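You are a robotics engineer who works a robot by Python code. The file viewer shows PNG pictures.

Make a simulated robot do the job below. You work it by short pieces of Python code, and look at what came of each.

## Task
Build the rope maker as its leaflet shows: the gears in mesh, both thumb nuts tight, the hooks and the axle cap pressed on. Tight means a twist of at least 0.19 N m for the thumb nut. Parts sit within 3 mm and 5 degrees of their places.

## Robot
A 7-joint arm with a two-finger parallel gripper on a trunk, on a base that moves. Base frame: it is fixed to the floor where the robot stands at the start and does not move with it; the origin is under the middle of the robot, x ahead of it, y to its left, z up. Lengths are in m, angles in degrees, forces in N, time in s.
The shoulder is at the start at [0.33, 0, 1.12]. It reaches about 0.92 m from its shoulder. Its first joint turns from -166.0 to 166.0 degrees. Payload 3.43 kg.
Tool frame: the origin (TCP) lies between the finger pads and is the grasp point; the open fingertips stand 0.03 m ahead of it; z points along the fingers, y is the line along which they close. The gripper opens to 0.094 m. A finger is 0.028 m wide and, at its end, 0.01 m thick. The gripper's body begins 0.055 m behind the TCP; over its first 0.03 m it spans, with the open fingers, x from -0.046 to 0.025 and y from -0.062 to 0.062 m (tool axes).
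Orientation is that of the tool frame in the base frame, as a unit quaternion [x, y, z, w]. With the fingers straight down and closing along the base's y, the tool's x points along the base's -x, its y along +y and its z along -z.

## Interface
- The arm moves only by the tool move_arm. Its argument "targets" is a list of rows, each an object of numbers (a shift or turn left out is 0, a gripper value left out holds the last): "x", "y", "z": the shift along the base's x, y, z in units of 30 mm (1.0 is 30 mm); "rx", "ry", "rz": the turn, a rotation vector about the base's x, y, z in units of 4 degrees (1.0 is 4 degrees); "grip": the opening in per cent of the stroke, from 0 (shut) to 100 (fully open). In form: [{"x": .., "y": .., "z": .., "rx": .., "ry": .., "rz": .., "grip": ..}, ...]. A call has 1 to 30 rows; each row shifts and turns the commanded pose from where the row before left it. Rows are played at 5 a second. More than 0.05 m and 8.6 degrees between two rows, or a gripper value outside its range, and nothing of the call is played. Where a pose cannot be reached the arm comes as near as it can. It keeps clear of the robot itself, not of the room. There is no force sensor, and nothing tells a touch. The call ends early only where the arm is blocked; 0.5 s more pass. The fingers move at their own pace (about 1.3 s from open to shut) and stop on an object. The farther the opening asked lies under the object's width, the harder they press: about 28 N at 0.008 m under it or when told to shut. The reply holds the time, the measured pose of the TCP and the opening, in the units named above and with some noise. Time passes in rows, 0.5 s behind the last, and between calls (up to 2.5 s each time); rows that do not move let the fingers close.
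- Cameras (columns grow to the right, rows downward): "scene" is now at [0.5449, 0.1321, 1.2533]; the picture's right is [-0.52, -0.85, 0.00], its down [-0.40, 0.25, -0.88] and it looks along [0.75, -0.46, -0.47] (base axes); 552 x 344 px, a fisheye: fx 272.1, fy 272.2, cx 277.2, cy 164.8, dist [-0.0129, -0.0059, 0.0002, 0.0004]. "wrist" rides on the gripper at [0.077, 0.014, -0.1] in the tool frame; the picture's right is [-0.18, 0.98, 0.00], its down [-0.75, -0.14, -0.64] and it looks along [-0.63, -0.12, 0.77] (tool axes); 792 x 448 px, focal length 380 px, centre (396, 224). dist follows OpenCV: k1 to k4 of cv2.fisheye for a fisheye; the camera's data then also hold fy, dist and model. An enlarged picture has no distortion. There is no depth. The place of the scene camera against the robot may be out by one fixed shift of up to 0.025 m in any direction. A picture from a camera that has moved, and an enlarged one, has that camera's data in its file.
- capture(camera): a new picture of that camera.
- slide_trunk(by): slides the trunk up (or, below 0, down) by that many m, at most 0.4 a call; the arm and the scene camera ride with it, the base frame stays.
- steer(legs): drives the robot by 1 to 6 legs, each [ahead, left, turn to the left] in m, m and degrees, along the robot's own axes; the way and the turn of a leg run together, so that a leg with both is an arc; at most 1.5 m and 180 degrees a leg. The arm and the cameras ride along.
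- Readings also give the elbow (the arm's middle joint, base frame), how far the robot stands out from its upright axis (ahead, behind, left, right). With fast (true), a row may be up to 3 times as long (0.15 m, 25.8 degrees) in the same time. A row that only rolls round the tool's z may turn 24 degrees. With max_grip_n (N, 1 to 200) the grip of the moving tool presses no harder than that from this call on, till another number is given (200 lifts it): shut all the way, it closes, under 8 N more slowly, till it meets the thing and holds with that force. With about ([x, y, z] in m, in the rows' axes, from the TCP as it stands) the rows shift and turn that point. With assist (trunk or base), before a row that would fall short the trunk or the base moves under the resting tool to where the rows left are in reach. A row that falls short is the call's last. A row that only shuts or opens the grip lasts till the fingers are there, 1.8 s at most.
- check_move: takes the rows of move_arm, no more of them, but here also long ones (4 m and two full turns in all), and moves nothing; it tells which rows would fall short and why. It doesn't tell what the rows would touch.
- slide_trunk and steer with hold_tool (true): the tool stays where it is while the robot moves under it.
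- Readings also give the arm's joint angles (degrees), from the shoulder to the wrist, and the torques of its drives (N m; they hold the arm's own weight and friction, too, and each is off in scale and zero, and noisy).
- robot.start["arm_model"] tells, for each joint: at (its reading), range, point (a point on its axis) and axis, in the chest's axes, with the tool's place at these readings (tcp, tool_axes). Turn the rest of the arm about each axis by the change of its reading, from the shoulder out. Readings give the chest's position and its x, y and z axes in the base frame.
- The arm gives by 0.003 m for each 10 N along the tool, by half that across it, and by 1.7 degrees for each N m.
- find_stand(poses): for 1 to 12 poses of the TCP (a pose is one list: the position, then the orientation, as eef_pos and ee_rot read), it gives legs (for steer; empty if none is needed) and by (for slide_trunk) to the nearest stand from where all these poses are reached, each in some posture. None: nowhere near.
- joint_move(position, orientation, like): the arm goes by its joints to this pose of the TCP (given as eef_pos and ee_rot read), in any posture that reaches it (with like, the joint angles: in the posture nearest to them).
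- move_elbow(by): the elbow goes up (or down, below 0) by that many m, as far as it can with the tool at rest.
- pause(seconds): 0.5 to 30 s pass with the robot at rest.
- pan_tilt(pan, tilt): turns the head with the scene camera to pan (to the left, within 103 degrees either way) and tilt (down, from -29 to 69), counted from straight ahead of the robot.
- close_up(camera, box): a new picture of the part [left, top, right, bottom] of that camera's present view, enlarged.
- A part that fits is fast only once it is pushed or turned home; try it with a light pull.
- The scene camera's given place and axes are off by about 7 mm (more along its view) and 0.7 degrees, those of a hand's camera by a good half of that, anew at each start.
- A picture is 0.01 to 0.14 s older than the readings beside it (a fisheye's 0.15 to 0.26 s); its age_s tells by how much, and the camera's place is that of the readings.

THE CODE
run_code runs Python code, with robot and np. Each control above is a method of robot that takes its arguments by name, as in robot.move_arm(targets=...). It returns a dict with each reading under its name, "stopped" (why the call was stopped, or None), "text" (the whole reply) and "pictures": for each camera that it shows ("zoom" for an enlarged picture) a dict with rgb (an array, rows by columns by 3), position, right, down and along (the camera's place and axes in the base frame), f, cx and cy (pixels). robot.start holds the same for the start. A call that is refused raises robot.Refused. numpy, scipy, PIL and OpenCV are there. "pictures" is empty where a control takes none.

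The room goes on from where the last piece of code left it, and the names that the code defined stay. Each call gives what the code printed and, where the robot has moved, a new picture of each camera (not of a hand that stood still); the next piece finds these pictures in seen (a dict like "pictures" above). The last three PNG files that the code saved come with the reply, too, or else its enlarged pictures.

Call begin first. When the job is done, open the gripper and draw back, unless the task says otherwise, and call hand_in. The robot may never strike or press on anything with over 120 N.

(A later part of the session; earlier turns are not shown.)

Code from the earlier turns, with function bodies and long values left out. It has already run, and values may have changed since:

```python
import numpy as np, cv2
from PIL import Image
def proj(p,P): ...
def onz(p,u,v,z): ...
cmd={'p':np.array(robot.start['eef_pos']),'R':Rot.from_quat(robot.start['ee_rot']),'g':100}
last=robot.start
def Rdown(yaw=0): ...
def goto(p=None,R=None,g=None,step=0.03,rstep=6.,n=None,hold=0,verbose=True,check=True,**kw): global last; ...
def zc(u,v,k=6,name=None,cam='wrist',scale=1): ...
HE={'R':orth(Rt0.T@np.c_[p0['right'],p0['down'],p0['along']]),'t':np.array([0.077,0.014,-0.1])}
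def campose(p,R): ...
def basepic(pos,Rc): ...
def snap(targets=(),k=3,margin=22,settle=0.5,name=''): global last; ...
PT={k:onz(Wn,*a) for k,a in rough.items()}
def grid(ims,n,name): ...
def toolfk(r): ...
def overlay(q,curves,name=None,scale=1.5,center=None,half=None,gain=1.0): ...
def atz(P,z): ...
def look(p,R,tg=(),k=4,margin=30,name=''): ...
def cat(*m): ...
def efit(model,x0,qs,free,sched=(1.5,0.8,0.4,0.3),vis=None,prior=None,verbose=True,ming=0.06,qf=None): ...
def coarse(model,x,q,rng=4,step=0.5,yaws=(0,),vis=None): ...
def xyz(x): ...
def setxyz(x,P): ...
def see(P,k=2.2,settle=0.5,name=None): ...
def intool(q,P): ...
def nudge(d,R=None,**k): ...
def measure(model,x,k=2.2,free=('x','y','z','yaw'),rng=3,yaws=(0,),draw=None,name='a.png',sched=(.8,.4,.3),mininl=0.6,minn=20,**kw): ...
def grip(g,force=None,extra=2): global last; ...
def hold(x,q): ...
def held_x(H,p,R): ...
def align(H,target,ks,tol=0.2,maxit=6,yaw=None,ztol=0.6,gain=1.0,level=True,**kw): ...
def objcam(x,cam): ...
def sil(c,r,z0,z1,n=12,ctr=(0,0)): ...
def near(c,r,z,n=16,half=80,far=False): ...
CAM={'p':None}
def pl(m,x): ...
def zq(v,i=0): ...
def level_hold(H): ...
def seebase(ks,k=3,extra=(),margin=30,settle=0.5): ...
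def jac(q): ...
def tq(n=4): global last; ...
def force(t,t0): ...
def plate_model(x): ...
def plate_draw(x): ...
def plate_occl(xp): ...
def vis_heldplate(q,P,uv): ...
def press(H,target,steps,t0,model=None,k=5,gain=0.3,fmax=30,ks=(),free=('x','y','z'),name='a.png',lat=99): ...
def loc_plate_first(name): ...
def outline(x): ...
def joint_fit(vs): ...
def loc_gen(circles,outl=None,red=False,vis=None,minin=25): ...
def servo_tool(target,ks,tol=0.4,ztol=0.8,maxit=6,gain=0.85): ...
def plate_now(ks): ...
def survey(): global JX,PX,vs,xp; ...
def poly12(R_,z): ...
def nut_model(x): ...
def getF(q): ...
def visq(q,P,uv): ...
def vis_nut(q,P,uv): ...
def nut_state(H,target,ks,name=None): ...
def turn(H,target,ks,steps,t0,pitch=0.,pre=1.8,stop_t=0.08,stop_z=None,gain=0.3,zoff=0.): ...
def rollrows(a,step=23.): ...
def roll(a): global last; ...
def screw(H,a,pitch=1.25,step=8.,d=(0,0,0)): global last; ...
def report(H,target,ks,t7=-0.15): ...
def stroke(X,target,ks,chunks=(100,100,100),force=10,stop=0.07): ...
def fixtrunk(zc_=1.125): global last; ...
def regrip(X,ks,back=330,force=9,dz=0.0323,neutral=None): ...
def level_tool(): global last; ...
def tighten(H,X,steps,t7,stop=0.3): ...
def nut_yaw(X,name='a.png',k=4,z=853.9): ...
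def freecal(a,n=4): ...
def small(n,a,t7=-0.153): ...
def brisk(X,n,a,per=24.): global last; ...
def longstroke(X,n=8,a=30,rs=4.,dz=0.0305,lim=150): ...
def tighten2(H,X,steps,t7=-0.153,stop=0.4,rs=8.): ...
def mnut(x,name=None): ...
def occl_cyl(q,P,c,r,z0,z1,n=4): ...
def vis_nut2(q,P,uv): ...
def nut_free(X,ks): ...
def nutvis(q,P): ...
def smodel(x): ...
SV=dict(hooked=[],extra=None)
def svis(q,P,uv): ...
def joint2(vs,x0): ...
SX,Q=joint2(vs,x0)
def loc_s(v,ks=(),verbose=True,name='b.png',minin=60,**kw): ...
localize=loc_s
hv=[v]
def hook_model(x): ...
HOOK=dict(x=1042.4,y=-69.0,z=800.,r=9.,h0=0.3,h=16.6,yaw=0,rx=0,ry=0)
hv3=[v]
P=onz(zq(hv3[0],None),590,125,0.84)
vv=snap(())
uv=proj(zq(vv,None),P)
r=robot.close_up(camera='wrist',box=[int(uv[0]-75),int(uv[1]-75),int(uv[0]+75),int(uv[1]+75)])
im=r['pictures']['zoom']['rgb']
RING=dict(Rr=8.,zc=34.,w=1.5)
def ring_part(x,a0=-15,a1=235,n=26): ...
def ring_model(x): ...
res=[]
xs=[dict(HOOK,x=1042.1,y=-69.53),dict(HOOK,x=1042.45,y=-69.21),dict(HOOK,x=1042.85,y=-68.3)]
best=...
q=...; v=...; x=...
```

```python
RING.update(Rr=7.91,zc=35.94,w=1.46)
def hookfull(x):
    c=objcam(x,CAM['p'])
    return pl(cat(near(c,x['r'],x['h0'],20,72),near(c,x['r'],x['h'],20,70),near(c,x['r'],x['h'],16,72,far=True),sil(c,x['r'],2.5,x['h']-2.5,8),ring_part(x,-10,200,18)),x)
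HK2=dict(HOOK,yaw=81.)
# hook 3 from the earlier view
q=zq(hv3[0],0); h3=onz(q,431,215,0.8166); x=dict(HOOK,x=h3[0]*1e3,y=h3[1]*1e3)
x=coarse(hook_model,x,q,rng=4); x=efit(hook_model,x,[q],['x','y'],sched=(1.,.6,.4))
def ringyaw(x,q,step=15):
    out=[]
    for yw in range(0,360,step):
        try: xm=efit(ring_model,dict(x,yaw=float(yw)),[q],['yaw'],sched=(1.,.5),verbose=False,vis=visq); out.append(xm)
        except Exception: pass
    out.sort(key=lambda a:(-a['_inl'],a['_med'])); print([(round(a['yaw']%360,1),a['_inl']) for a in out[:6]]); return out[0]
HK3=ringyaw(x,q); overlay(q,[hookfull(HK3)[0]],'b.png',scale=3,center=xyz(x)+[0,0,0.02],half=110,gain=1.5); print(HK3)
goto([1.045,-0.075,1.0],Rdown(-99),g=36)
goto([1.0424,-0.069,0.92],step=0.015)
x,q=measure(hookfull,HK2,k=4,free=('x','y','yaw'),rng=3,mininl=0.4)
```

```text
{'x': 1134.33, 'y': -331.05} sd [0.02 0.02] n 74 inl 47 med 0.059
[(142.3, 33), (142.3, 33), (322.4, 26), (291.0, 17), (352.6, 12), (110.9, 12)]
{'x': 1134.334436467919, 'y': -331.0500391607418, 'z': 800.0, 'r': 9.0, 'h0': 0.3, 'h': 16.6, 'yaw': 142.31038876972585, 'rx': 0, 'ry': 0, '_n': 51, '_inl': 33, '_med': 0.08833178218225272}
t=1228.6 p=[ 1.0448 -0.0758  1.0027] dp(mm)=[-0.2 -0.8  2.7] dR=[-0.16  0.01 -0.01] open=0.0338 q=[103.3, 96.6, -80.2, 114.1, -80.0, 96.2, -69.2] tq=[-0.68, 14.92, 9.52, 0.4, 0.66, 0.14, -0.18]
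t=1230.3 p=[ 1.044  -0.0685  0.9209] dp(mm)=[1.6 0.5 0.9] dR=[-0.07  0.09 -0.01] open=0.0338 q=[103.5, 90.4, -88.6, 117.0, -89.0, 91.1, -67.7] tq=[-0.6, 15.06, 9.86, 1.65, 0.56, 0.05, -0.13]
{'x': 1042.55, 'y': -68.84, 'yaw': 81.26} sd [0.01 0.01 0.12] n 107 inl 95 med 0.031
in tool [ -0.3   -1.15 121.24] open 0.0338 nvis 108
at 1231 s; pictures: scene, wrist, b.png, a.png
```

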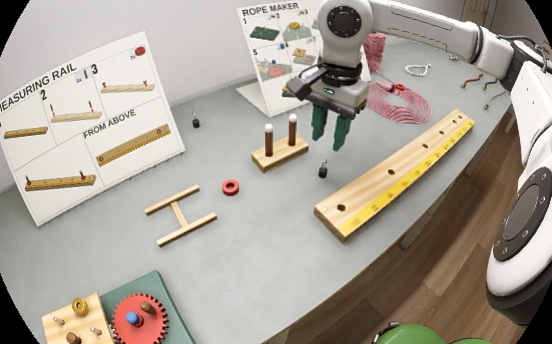

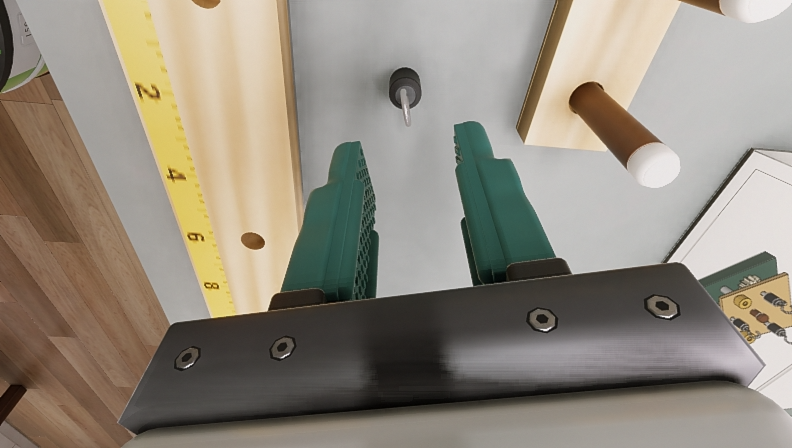

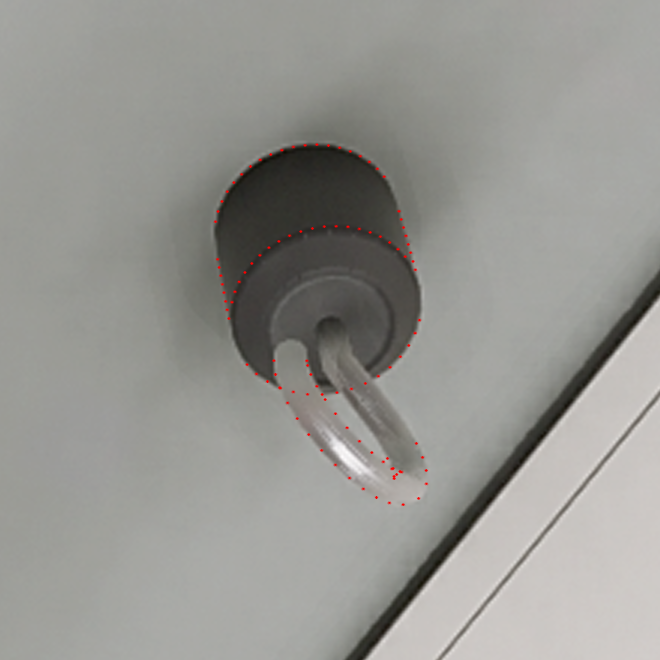

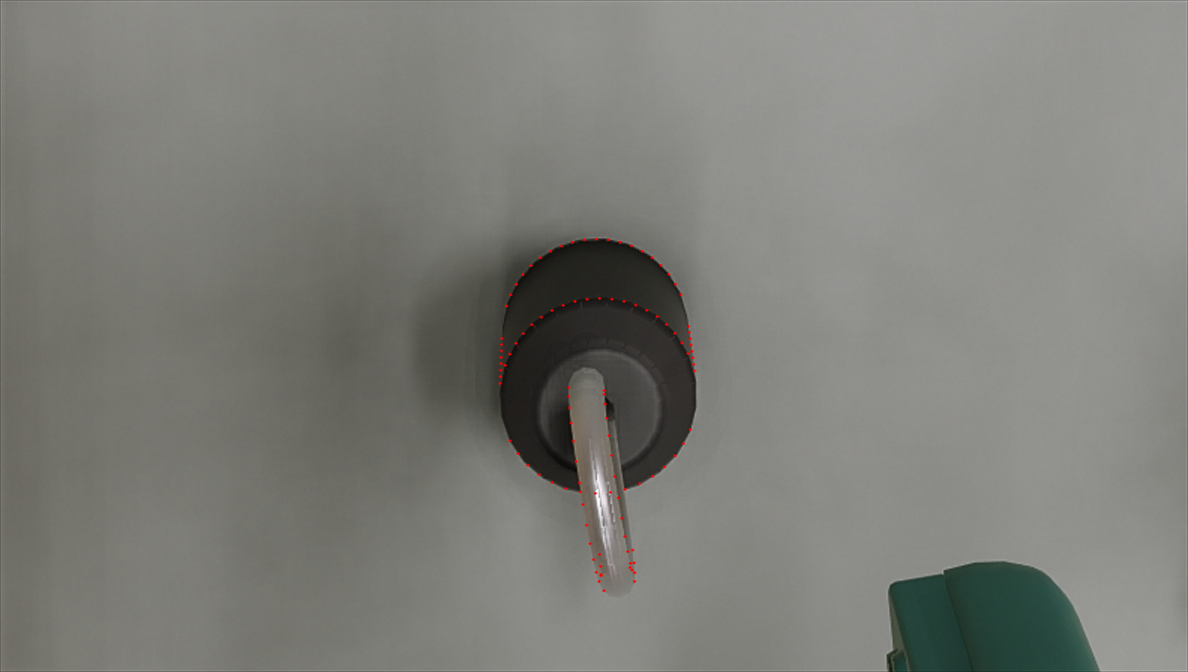

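```python
def hmeas(x,free=('x','y','z','yaw'),k=2.8,rng=1.5,name=None,sched=(.7,.4,.3),mininl=0.55):
    v=see(xyz(x)+[0,0,0.018],k); q=zq(v)
    if rng: x=coarse(hookfull,x,q,rng=rng,vis=visq)
    x=efit(hookfull,x,[q],list(free),vis=visq,sched=sched,verbose=False); nv=int(visq(q,hookfull(x)[0],None).sum())
    print({a:round(x[a],2) for a in ('x','y','z','yaw','rx','ry')},'inl %d/%d'%(x['_inl'],nv),'in tool',np.round(intool(q,xyz(x)),2))
    bad=x['_inl']<mininl*nv
    if name or bad: overlay(q,[hookfull(x)[0]],name or 'a.png',scale=1.4,gain=1.4)
    if bad: raise RuntimeError('bad fit')
    return x,q
def hpick(x,dz=0.032,hs=(0.05,0.02,0.005,0,0,0,0)):
    x,q=hmeas(x,free=('x','y','yaw'))
    for h in hs:
        e=(xyz(x)+[0,0,dz+h]-q['tool'][0])*1e3
        if h==0 and np.hypot(*e[:2])<0.5 and abs(e[2])<0.7: break
        nudge(e*(1 if h>0 else 0.7),step=0.008,verbose=False); x,q=hmeas(x,name='a.png')
        if abs(x['z']-800)>2: raise RuntimeError('z')
    return x,q
x,q=hpick(x)
```

```text
{'x': 1042.58, 'y': -68.79, 'z': 800.0, 'yaw': 81.31, 'rx': 0, 'ry': 0} inl 94/108 in tool [ -0.24  -1.13 121.24]
{'x': 1042.53, 'y': -68.67, 'z': 799.62, 'yaw': 81.18, 'rx': 0, 'ry': 0} inl 89/108 in tool [ 0.1   0.49 82.13]
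{'x': 1042.6, 'y': -68.74, 'z': 799.86, 'yaw': 81.16, 'rx': 0, 'ry': 0} inl 85/108 in tool [ 1.29 -0.19 52.33]
{'x': 1042.73, 'y': -69.3, 'z': 800.23, 'yaw': 81.11, 'rx': 0, 'ry': 0} inl 87/108 in tool [-1.11  0.2  36.59]
{'x': 1042.32, 'y': -68.29, 'z': 799.76, 'yaw': 81.11, 'rx': 0, 'ry': 0} inl 82/108 in tool [ 0.29  0.29 33.31]
{'x': 1042.53, 'y': -68.76, 'z': 799.96, 'yaw': 81.12, 'rx': 0, 'ry': 0} inl 82/108 in tool [ 0.4   0.15 31.9 ]
at 1238 s; pictures: scene, wrist, a.png
```

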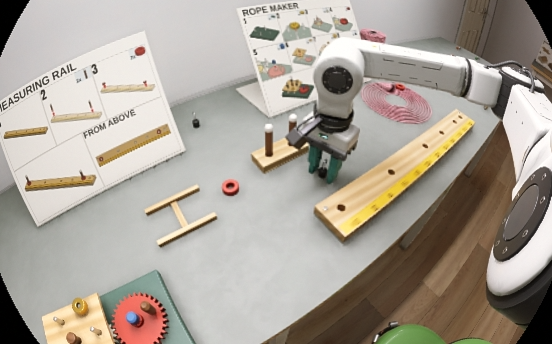

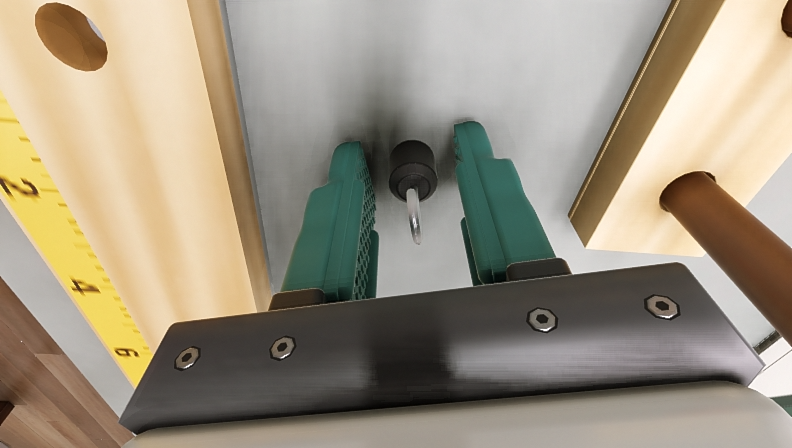

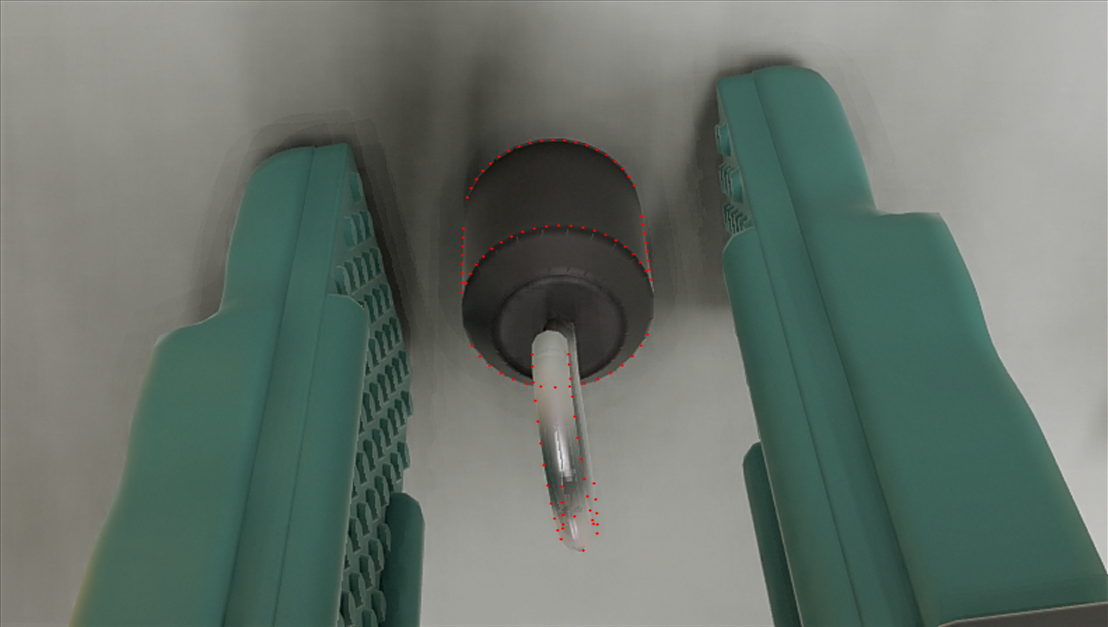

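```python
def hheld(H,free=('x','y','z','yaw','rx','ry'),name='a.png',sched=(.6,.4,.3)):
    robot.pause(seconds=0.5); v=snap(()); v['pos'],v['Rc']=campose(*toolfk(v['r'])); x=held_x(H,*toolfk(v['r']))
    uv=proj(basepic(v['pos'],v['Rc']),xyz(x)+[0,0,0.018]); v['z'].append(zc(uv[0],uv[1],2.8)); q=zq(v)
    x=efit(hookfull,x,[q],list(free),vis=visq,sched=sched); nv=int(visq(q,hookfull(x)[0],None).sum())
    if name: overlay(q,[hookfull(x)[0]],name,scale=1.4,gain=1.4)
    H2=hold(x,q); print('held at',np.round(H2['t']*1e3,2),'axis in tool (deg)',np.round(np.degrees(H2['R'].apply([0,0,1.])[:2]),2),'inl %d/%d'%(x['_inl'],nv),'open',v['r']['opening'])
    if x['_inl']<0.5*nv: raise RuntimeError('bad fit')
    return H2
def hclose(x,q):
    grip(0,200)
    p,R=q['tool']; t=R.inv().apply(xyz(x)-p); t[1]=0; H=hold(setxyz(x,p+R.apply(t)),q)
    nudge([0,0,30],step=0.006,verbose=False)
    return hheld(H)
H=hclose(x,q)
```

```text
t=1239.3 p=[ 1.0446 -0.0697  0.8316] dp(mm)=[ 2.8 -1.6  0.4] dR=[-0.07  0.09 -0.01] open=0.0171 q=[103.6, 83.8, -98.5, 115.7, -99.2, 85.1, -68.3] tq=[-0.26, 15.24, 9.77, 3.02, 0.6, 0.1, -0.14]
{'x': 1041.9, 'y': -68.34, 'z': 830.49, 'yaw': 80.98, 'rx': -0.16, 'ry': -0.04} sd [0.04 0.08 0.16 0.11 0.12 0.05] n 82 inl 73 med 0.026
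held at [ 0.12  0.05 31.81] axis in tool (deg) [ 0.29 -0.12] inl 73/88 open 0.0171
at 1242 s; pictures: scene, wrist, a.png
```

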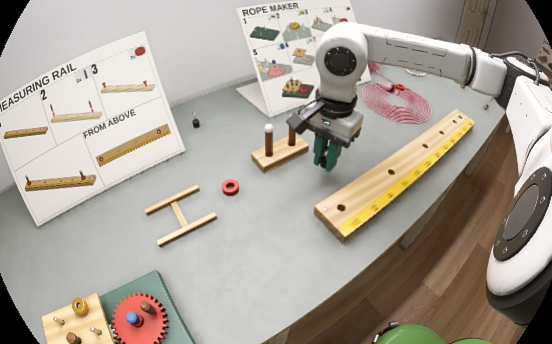

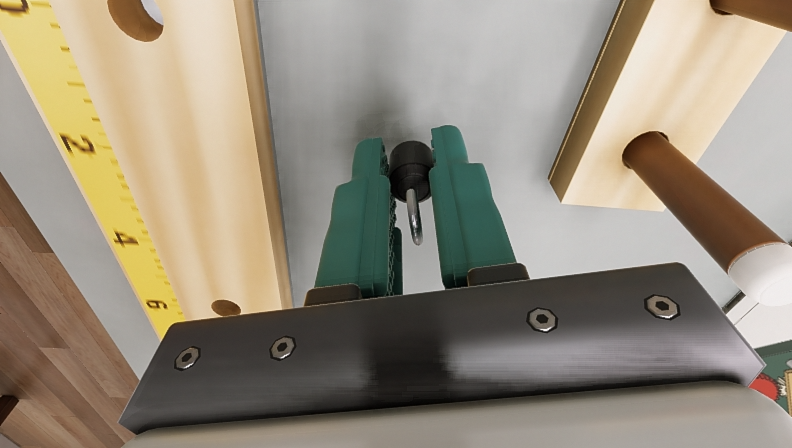

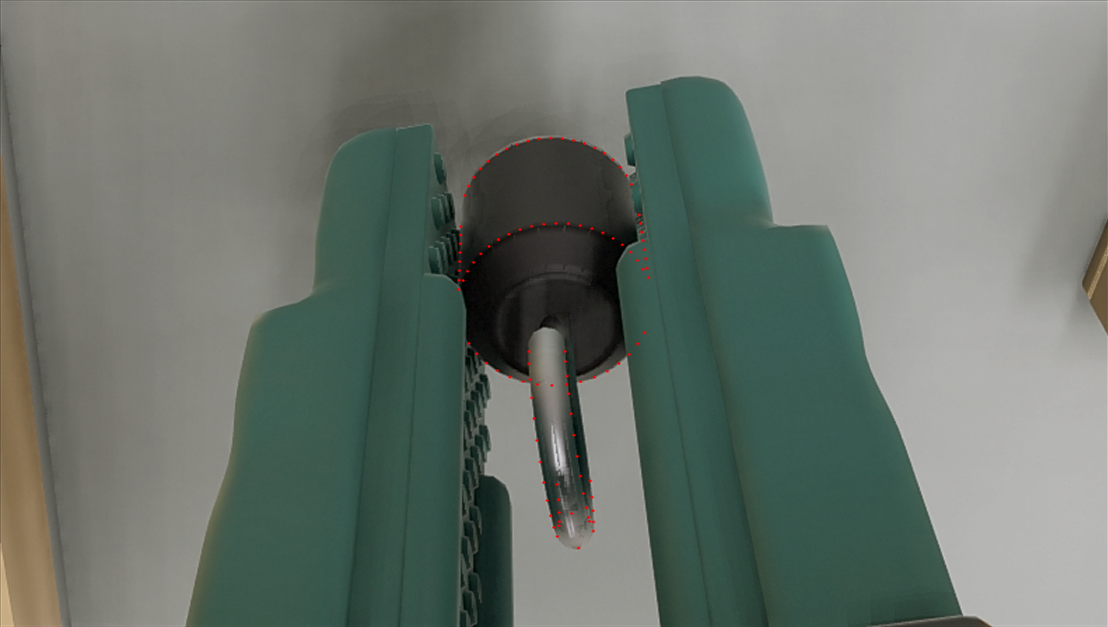

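```python
H=level_hold(H)
goto([1.035,-0.065,1.0],step=0.02)
goto([1.15,0.12,1.0],Rdown(-105))
r=robot.pan_tilt(pan=0,tilt=50); print(r['stopped'])
GAP=SX['pyaw']+180; print(GAP)
goto([1.1654,0.418,0.98],Rdown(GAP-180))
goto([1.1654,0.418,0.93],step=0.012)
H=level_hold(hheld(H))
ks=['sF','sN','sR','studN','studF']
def hook_occ(q,P):
    p,R=q['tool']; Pt=R.inv().apply(P-p); c=HE['t']; o=np.zeros(len(P),bool)
    for z in np.linspace(-0.014,0.033,8):
        t=(z-c[2])/(Pt[:,2]-c[2]); X=c+(Pt-c)*t[:,None]; o|=((t<1)&(np.hypot(X[:,0],X[:,1])<0.0105))
    return o
SV['extra']=hook_occ
v=seebase(ks); p,R=localize(v,ks,name='b.png'); print(held_x(H,p,R))
```

```text
t=1243.5 p=[ 1.0357 -0.0662  1.0003] dp(mm)=[ 0.7 -1.2  0.3] dR=[-0.07  0.09  0.08] open=0.0171 q=[104.8, 97.8, -80.7, 116.7, -78.8, 94.7, -68.3] tq=[-0.61, 14.87, 9.31, 0.21, 0.58, 0.1, -0.15]
t=1245.4 p=[1.1515 0.1177 1.0015] dp(mm)=[ 1.5 -2.3  1.5] dR=[-0.02 -0.16  0.3 ] open=0.0171 q=[70.9, 103.1, -85.0, 114.6, -76.1, 88.9, -31.3] tq=[0.45, 14.38, 9.72, -0.03, 0.51, 0.03, -0.15]
None
64.68915281462289
t=1249.4 p=[1.1685 0.4186 0.9821] dp(mm)=[3.1 0.6 2.1] dR=[0.  0.  0.4] open=0.0171 q=[22.9, 106.3, -93.9, 102.0, -74.8, 83.0, 12.4] tq=[-0.16, 16.24, 10.43, 0.21, 0.51, 0.03, -0.12]
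t=1250.9 p=[1.1669 0.4181 0.931 ] dp(mm)=[1.5 0.1 1. ] dR=[ 0.16 -0.04  0.4 ] open=0.0171 q=[22.2, 101.8, -98.9, 103.2, -80.4, 78.7, 14.0] tq=[0.04, 17.03, 9.97, 0.83, 0.49, 0.01, -0.12]
{'x': 1167.37, 'y': 417.51, 'z': 901.15, 'yaw': 65.16, 'rx': -0.22, 'ry': 0.11} sd [0.05 0.07 0.16 0.12 0.1  0.06] n 80 inl 73 med 0.032
held at [ 0.51  0.09 31.26] axis in tool (deg) [ 0.35 -0.07] inl 73/87 open 0.0171
{'x': -0.18, 'y': 0.15, 'z': -0.56, 'u': -0.0, 'v': -0.0, 'w': 0.04} sd [0.08 0.08 0.04 0.02 0.02 0.01] n 309 inl 228 med 0.039
{'x': -0.18, 'y': 0.15, 'z': -0.56, 'u': -0.0, 'v': -0.0, 'w': 0.04} sd [0.08 0.08 0.04 0.02 0.02 0.01] n 309 inl 228 med 0.039
{'x': 1167.2379394097122, 'y': 417.63390521077804, 'z': 900.5945209978398, 'r': 9.0, 'h0': 0.3, 'h': 16.6, 'yaw': 65.1916689811889, 'rx': 0.12562150359484126, 'ry': 0.021800499960307165, '_n': 80, '_inl': 73, '_med': 0.03209760558199394}
at 1252 s; pictures: scene, wrist, a.png, b.png
```

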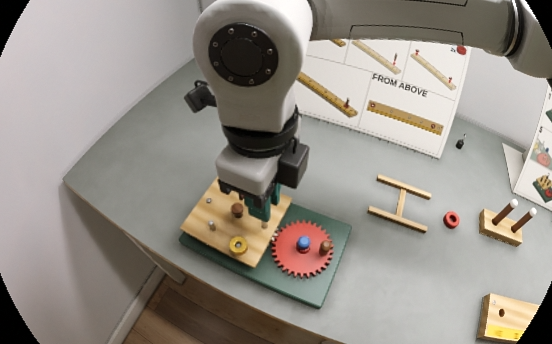

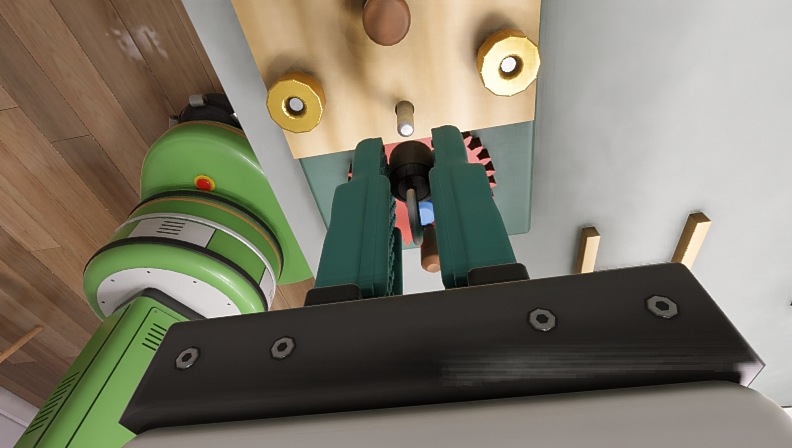

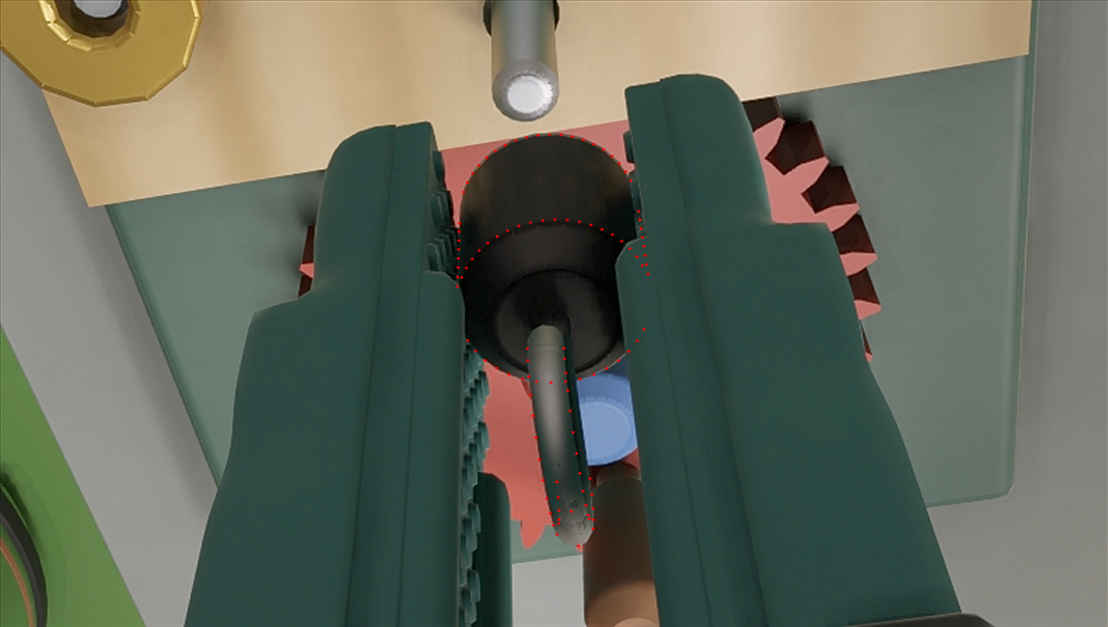

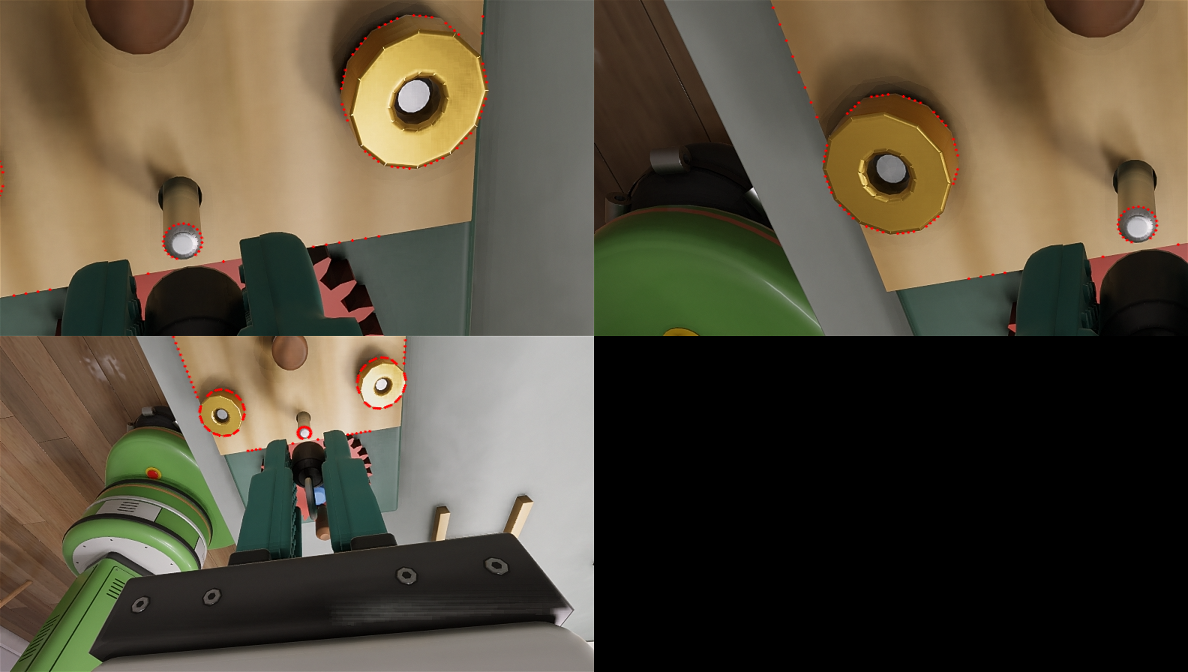

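```python
H['t']=np.array([0.33,0.07,31.5])*1e-3
def hpress(H,target,steps,t0,fmax=30,gain=0.3,lat=12,name='a.png'):
    v=seebase(ks); p,R=localize(v,ks,verbose=False,name=None); xh=held_x(H,p,R)
    for dz in steps:
        e=(np.array(target)-xyz(xh))*1e3
        nudge([e[0]*gain,e[1]*gain,-dz],step=0.001,verbose=False)
        v=seebase(ks); p,R=localize(v,ks,verbose=False,name=None); xh=held_x(H,p,R); F=force(last['joint torques'],t0)
        uv=proj(zq(v,None),xyz(xh)+[0,0,0.018]); v['z'].append(zc(uv[0],uv[1],2.8)); q=zq(v,-1)
        best=None
        for s0 in (0,1.5,3):
            xm=efit(hookfull,dict(xh,z=xh['z']+s0+SL['s']),[q],['z','rx','ry','yaw'],vis=visq,sched=(1.,.5,.3),verbose=False)
            if best is None or xm['_inl']>best['_inl']: best=xm
            if xm['_inl']>55: break
        xm=best; SL['s']=xm['z']-xh['z'] if xm['_inl']>45 else SL['s']
        if name: overlay(q,[hookfull(xm)[0]],name,scale=1.3,gain=1.4)
        print('z %.2f (slip %.2f inl %d) tilt %.1f %.1f xy %s cmd-act %s F %s loc %d/%d'%(xm['z'],xm['z']-xh['z'],xm['_inl'],xm['rx'],xm['ry'],np.round((np.array(target)-xyz(xh))[:2]*1e3,2),np.round((cmd['p']-p)*1e3,2),np.round(F,1),v['fit']['_inl'],v['fit']['_n']))
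        if abs(F[2])>fmax or np.hypot(*F[:2])>lat or np.hypot(xm['rx'],xm['ry'])>3 or SL['s']>2.5: break
    return v,p,R,xm
SL=dict(s=0.)
tgt=atz(PT['sR'],0.875)
v,p,R,xh=align(H,atz(tgt,0.884),ks,tol=0.6,maxit=3,ztol=1.5,gain=0.9,yaw=GAP)
v,p,R,xh=align(H,tgt,ks,tol=0.25,maxit=7,gain=0.7,ztol=0.8)
t0=tq(3)
v,p,R,xm=hpress(H,tgt,[1.5]*6+[2]*8,t0,fmax=5)
```

```text
err [ -1.77   0.58 -16.37] tilt 0.13 0.02 yaw 65.19 cmd-act [-1.56  0.86 -1.87] 0
err [-0.69  0.46 -2.14] tilt 0.07 0.04 yaw 64.71 cmd-act [-2.09  1.22 -2.38] 0
err [ 0.54  0.49 -0.01] tilt 0.16 -0.01 yaw 64.72 cmd-act [-1.45  1.71 -2.17] 0
err [ 0.51  0.5  -9.04] tilt 0.16 -0.01 yaw 64.71 cmd-act [-1.49  1.73 -2.2 ] 0
err [ 0.09  0.23 -2.  ] tilt 0.05 0.02 yaw 64.72 cmd-act [-1.57  1.75 -1.5 ] 0
err [ 0.92  0.17 -0.62] tilt 0.04 -0.01 yaw 64.74 cmd-act [-0.66  1.84 -1.52] 0
err [-0.31  0.19 -1.2 ] tilt 0.14 -0.03 yaw 64.72 cmd-act [-1.24  2.04 -2.53] 0
err [ 0.49 -0.87  0.2 ] tilt 0.09 0.03 yaw 64.71 cmd-act [-0.69  1.08 -1.97] 0
err [ 0.48 -0.87  0.18] tilt 0.09 0.03 yaw 64.71 cmd-act [-0.35  0.47 -1.85] 0
err [0.01 0.2  0.03] tilt 0.15 0.0 yaw 64.71 cmd-act [-0.47  0.97 -1.87] 0
z 873.51 (slip -0.01 inl 71) tilt -0.4 0.1 xy [-0.19  1.01] cmd-act [-0.63  1.8  -1.93] F [-0.1  0.  -0. ] loc 142/213
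z 871.32 (slip -0.06 inl 67) tilt -0.4 0.1 xy [0.44 1.09] cmd-act [-0.09  2.16 -1.29] F [-0.1 -0.   0.2] loc 163/215
z 870.26 (slip 0.00 inl 69) tilt -0.4 0.2 xy [-0.26 -0.05] cmd-act [-0.64  1.37 -1.67] F [-0.   0.1 -0.3] loc 182/229
z 868.84 (slip 0.03 inl 75) tilt -0.4 0.2 xy [ 0.56 -0.08] cmd-act [ 0.08  1.33 -1.71] F [-0.1 -0.1  0.2] loc 174/220
z 867.39 (slip 0.09 inl 71) tilt -0.5 0.2 xy [ 0.29 -0.12] cmd-act [ 0.02  1.27 -1.7 ] F [-0.1 -0.   0.1] loc 172/220
z 866.15 (slip 0.16 inl 75) tilt -0.7 0.2 xy [-0.76 -0.67] cmd-act [-0.94  0.67 -1.89] F [-0.   0.   0.1] loc 186/234
z 865.28 (slip 0.14 inl 76) tilt -0.5 0.3 xy [-0.16 -0.62] cmd-act [-0.62  0.52 -3.04] F [-0.1  0.2 -0.2] loc 187/232
z 862.45 (slip 0.20 inl 73) tilt -0.7 0.3 xy [-0.51  0.31] cmd-act [-1.01  1.25 -2.15] F [ 0.1 -0.2  0.4] loc 185/230
z 858.37 (slip -0.68 inl 68) tilt 0.5 -0.3 xy [-0.09  0.23] cmd-act [-0.75  1.3  -0.96] F [-0.1 -0.1 -0.2] loc 184/228
z 858.82 (slip -0.75 inl 64) tilt 0.6 -0.5 xy [-0.01  0.01] cmd-act [-0.66  1.14 -3.48] F [ 0.5  0.1 -4.7] loc 179/224
z 858.91 (slip -0.69 inl 63) tilt 0.7 -0.3 xy [-0.04  0.09] cmd-act [-0.73  1.3  -5.5 ] F [ 0.3 -1.  -6. ] loc 183/228
at 1278 s; pictures: scene, wrist, b.png, a.png
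```

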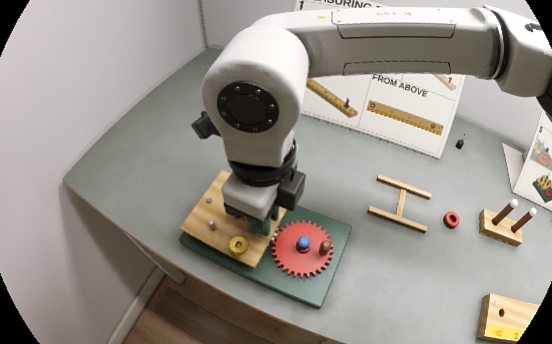

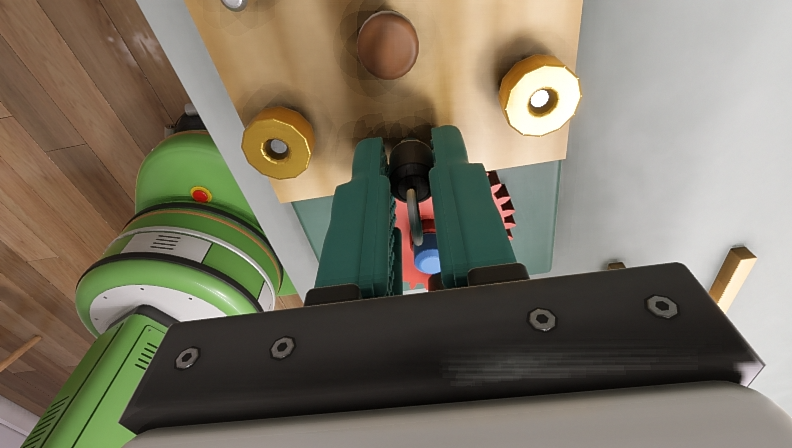

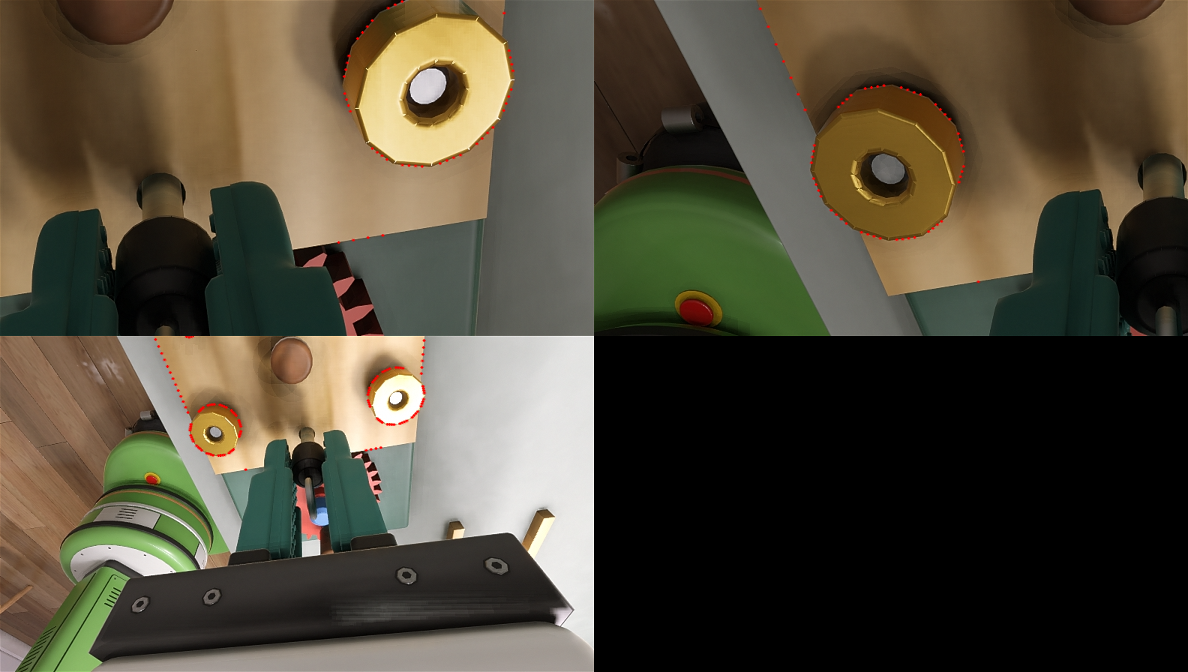

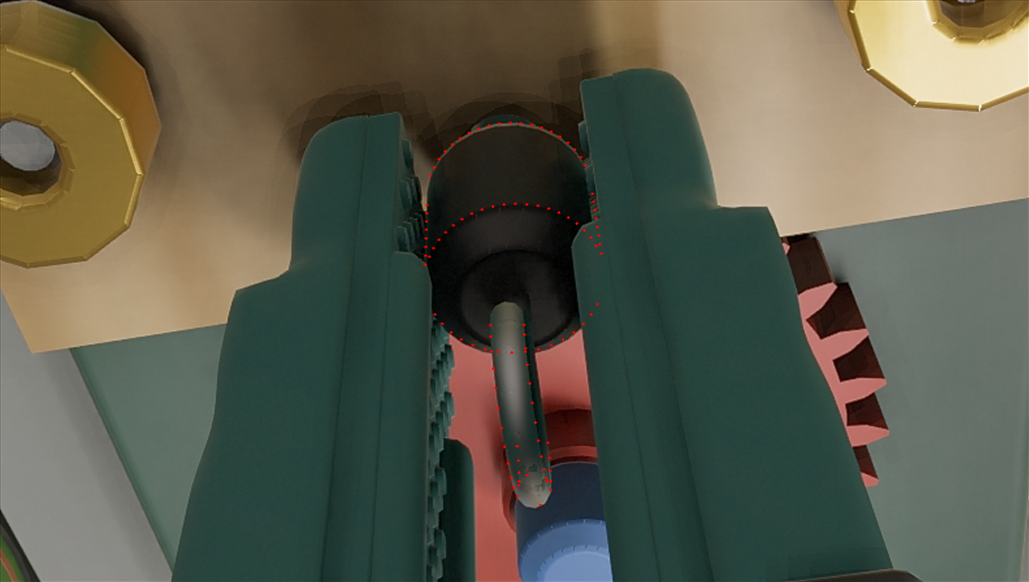

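```python
v,p,R,xm=hpress(H,tgt,[1.0]*8,t0,fmax=22)
```

```text
z 858.84 (slip -0.70 inl 68) tilt 0.6 -0.4 xy [-0.05  0.04] cmd-act [-0.75  1.21 -6.44] F [  0.4   1.  -10. ] loc 183/227
z 858.85 (slip -0.72 inl 67) tilt 0.6 -0.5 xy [0.   0.02] cmd-act [-0.63  1.18 -7.48] F [ -1.6   1.3 -12.6] loc 179/223
z 858.86 (slip -0.68 inl 65) tilt 0.4 -0.4 xy [-0.03 -0.07] cmd-act [-0.71  1.04 -8.45] F [  0.6   3.3 -14.4] loc 182/227
z 858.87 (slip -0.70 inl 65) tilt 0.3 -0.4 xy [-0.06 -0.15] cmd-act [-0.76  0.86 -9.48] F [  0.8   4.  -16.9] loc 183/228
z 859.01 (slip -0.22 inl 67) tilt 0.4 -0.3 xy [-0.1  -0.19] cmd-act [ -0.8    0.93 -10.14] F [  0.6   2.4 -18.5] loc 187/228
z 859.11 (slip 0.08 inl 67) tilt 0.4 -0.3 xy [-0.12 -0.24] cmd-act [ -0.86   0.82 -10.93] F [  0.6   2.2 -18.5] loc 185/228
z 859.84 (slip 3.16 inl 69) tilt 0.3 -0.1 xy [-0.29 -0.59] cmd-act [-1.05  0.43 -9.58] F [  0.5   2.3 -18.6] loc 186/230
at 1286 s; pictures: scene, wrist, a.png
```

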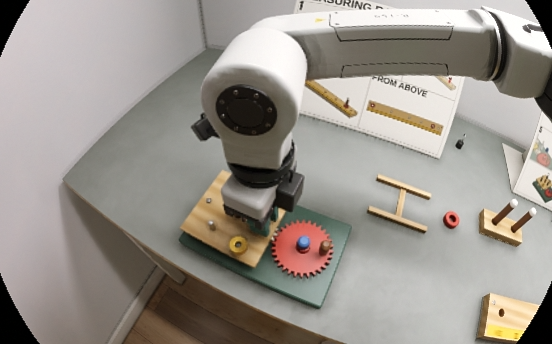

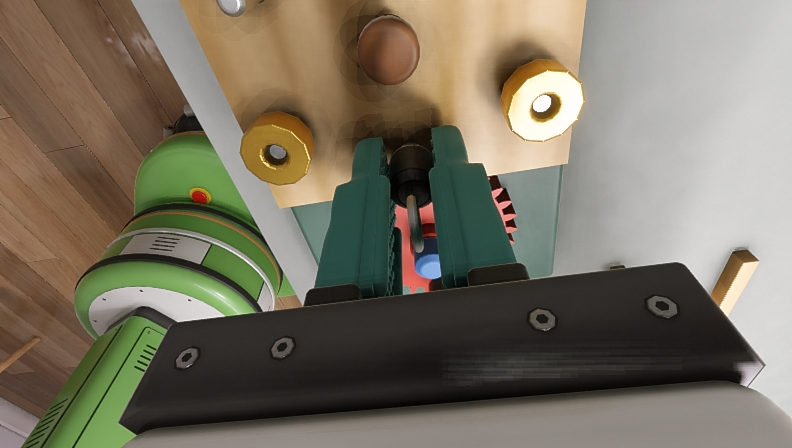

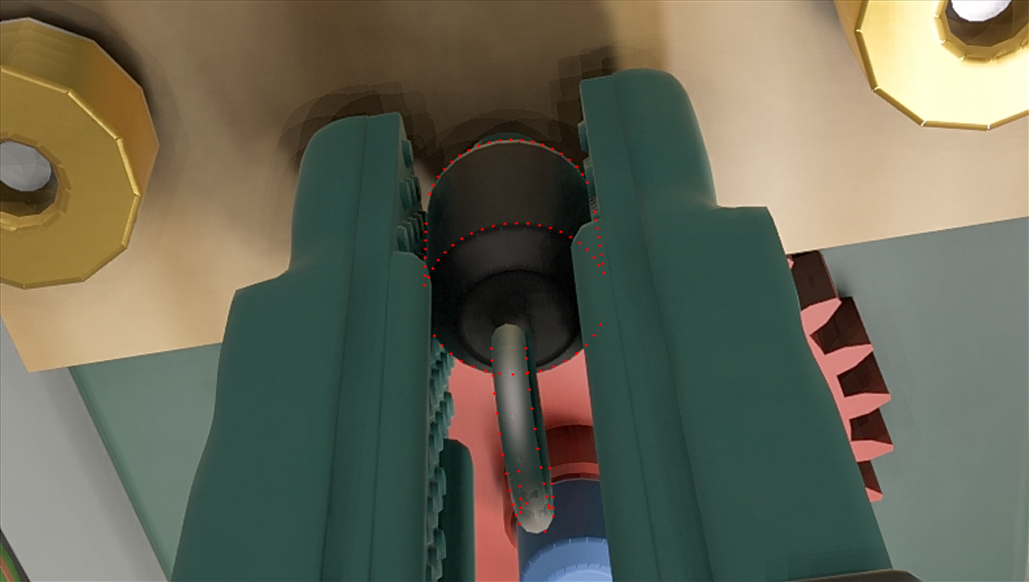

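```python
H['t']=np.array([0.0,0.07,31.5-2.9])*1e-3; SL['s']=0.
def sclose(box):
    return robot.close_up(camera='scene',box=box)['pictures']['zoom']['rgb']
v,p,R,xm=hpress(H,tgt,[-2.5,-2.5,-2.0],t0,fmax=30)
ims=[sclose([245,205,305,255])]
for i in range(5):
    v,p,R,xm=hpress(H,tgt,[-0.9],t0,fmax=30); F=force(last['joint torques'],t0)
    if F[2]>4 or xm['z']>862.3: break
ims.append(sclose([245,205,305,255])); grid(ims,2,'b.png')
```

```text
z 859.07 (slip -0.50 inl 64) tilt 0.7 -0.4 xy [-0.12 -0.26] cmd-act [-1.03  0.45 -7.07] F [ -1.7  -0.1 -12.1] loc 186/230
z 859.12 (slip -0.46 inl 63) tilt 0.5 -0.3 xy [-0.17 -0.33] cmd-act [-1.16  0.22 -4.59] F [ 0.5  1.3 -7.6] loc 187/230
z 859.15 (slip -0.48 inl 66) tilt 0.6 -0.4 xy [ 0.03 -0.19] cmd-act [-0.94  0.32 -2.64] F [-1.9 -0.8 -3.4] loc 183/226
z 859.18 (slip -0.46 inl 64) tilt 0.4 -0.3 xy [ 0.56 -0.13] cmd-act [-0.44  0.25 -1.74] F [-1.4  0.1 -1.1] loc 183/224
z 859.19 (slip -0.46 inl 63) tilt 0.6 -0.3 xy [0.43 0.2 ] cmd-act [-0.44  0.6  -0.85] F [-0.4 -1.3 -1.4] loc 180/223
z 859.65 (slip -0.49 inl 66) tilt 0.5 -0.3 xy [-0.03  0.36] cmd-act [-0.78  0.8  -0.45] F [-0.1 -0.7  0.8] loc 182/228
z 861.12 (slip 0.17 inl 65) tilt -0.2 0.3 xy [-0.11  0.55] cmd-act [-0.9   1.18 -0.36] F [ 0.1 -2.   1.8] loc 182/227
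z 860.56 (slip -0.43 inl 63) tilt 0.4 -0.2 xy [-0.16  0.43] cmd-act [-0.99  1.14  0.51] F [ 0.8 -0.9  4.7] loc 187/229
at 1297 s; pictures: scene, wrist, a.png, b.png
```

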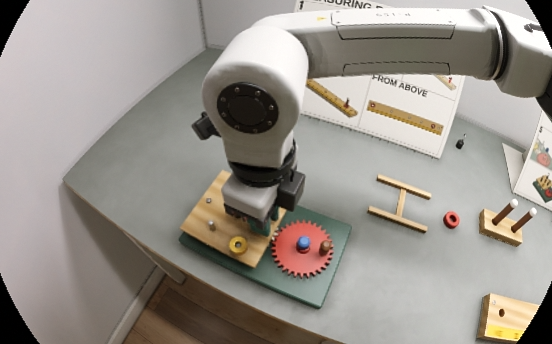

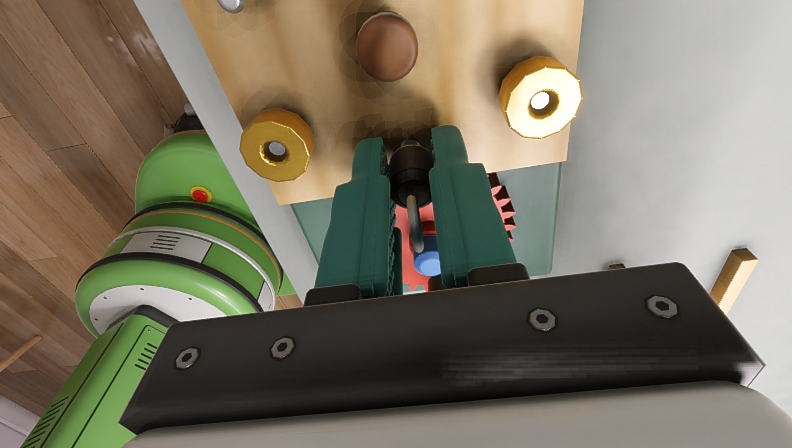

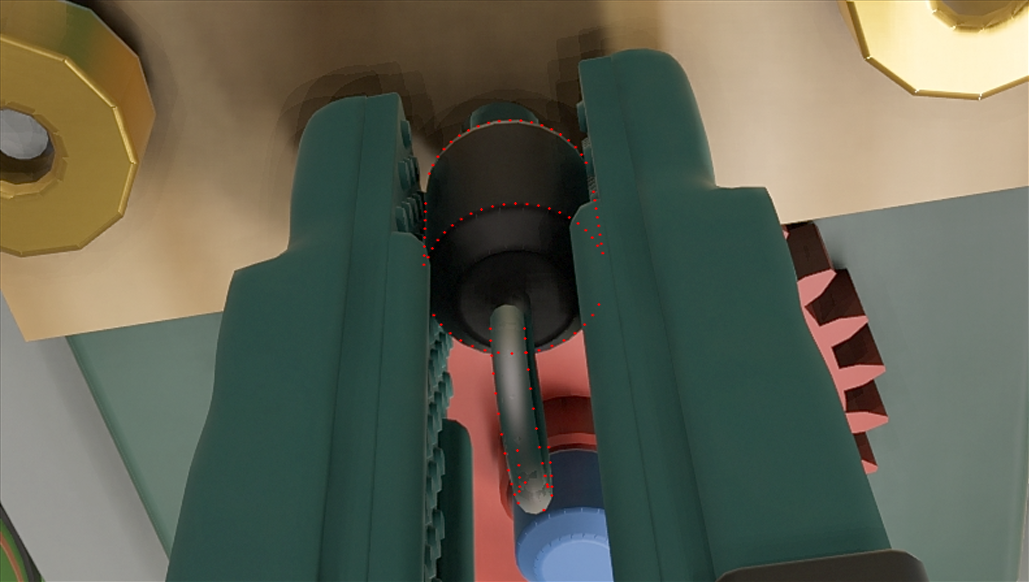

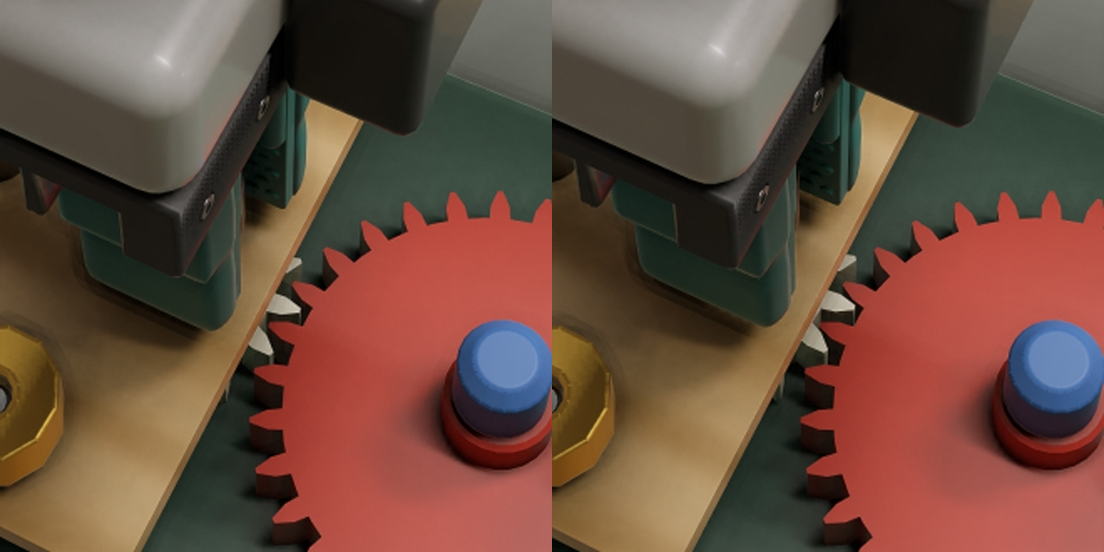

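```python
def hfinish(H,tgt,t0,key):
    global last
    v,p,R,xm=hpress(H,tgt,[2,2,2,1.5,1.5,1,1],t0,fmax=12)
    zs=xm['z']
    for i in range(6):
        F=force(last['joint torques'],t0)
        if F[2]>-3.2: break
        v,p,R,xm=hpress(H,tgt,[-min(2.5,-F[2]/3.)],t0,fmax=30)
    grip(32)
    v=seebase(ks); SV['hooked'].append(key); p,R=localize(v,ks,verbose=False,name=None)
    uv=proj(zq(v,None),xyz(xm)+[0,0,0.018]); v['z'].append(zc(uv[0],uv[1],2.8)); q=zq(v,-1)
    x=efit(hookfull,dict(xm,x=tgt[0]*1e3,y=tgt[1]*1e3,rx=0,ry=0),[q],['x','y','z','yaw'],vis=visq,sched=(.8,.4,.3))
    overlay(q,[hookfull(x)[0]],'a.png',scale=1.3,gain=1.4); print('off shaft',np.round((xyz(x)-tgt)[:2]*1e3,2),'tool',np.round(intool(q,xyz(x)),2))
    nudge([0,0,25],step=0.005,verbose=False); nudge([0,0,70],step=0.015)
    return x
HR=hfinish(H,tgt,t0,'R')
```

```text
z 860.45 (slip -0.49 inl 66) tilt 0.6 -0.4 xy [0.34 0.31] cmd-act [-0.47  1.15 -1.45] F [-0.9 -0.2  1.8] loc 180/223
z 859.16 (slip -0.48 inl 63) tilt 0.5 -0.3 xy [0.24 0.17] cmd-act [-0.52  1.05 -2.14] F [ 0.3  0.5 -2.7] loc 186/228
z 859.17 (slip -0.48 inl 63) tilt 0.4 -0.1 xy [0.03 0.09] cmd-act [-0.74  1.01 -4.15] F [ 2.1  1.  -5.6] loc 184/230
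z 859.12 (slip -0.48 inl 63) tilt 0.5 -0.3 xy [0.18 0.13] cmd-act [-0.49  1.1  -5.61] F [  0.5   1.6 -10.1] loc 184/229
z 859.12 (slip -0.47 inl 62) tilt 0.5 -0.3 xy [0.18 0.12] cmd-act [-0.44  1.13 -7.09] F [  0.5   1.9 -12.3] loc 187/229
z 859.13 (slip -0.48 inl 64) tilt 0.5 -0.3 xy [0.14 0.07] cmd-act [-0.43  1.1  -4.62] F [ 0.3  1.  -5.6] loc 187/231
z 859.21 (slip -0.44 inl 66) tilt 0.4 -0.4 xy [ 0.62 -0.02] cmd-act [ 0.18  1.05 -2.8 ] F [-2.1  0.1 -1.1] loc 180/223
t=1307.5 p=[1.1655 0.4185 0.8883] dp(mm)=[ 0.7 -0.6  2.9] dR=[ 0.06 -0.1  -0.17] open=0.0299 q=[21.1, 98.4, -102.8, 103.3, -84.7, 75.6, 16.4] tq=[-0.15, 17.06, 10.2, 1.23, 0.54, 0.08, -0.16]
{'x': 1164.97, 'y': 418.2, 'z': 859.81, 'yaw': 64.2} sd [0.05 0.07 0.13 0.12] n 105 inl 88 med 0.054
off shaft [-0.41  0.13] tool [ 0.06  0.06 28.12]
t=1310.8 p=[1.1669 0.4188 0.981 ] dp(mm)=[ 2.1 -0.3  0.6] dR=[ 0.06 -0.1  -0.17] open=0.0299 q=[22.8, 105.8, -94.8, 102.7, -75.7, 81.9, 14.0] tq=[-0.19, 16.63, 10.1, 0.21, 0.59, 0.07, -0.15]
at 1311 s; pictures: scene, wrist, a.png
```

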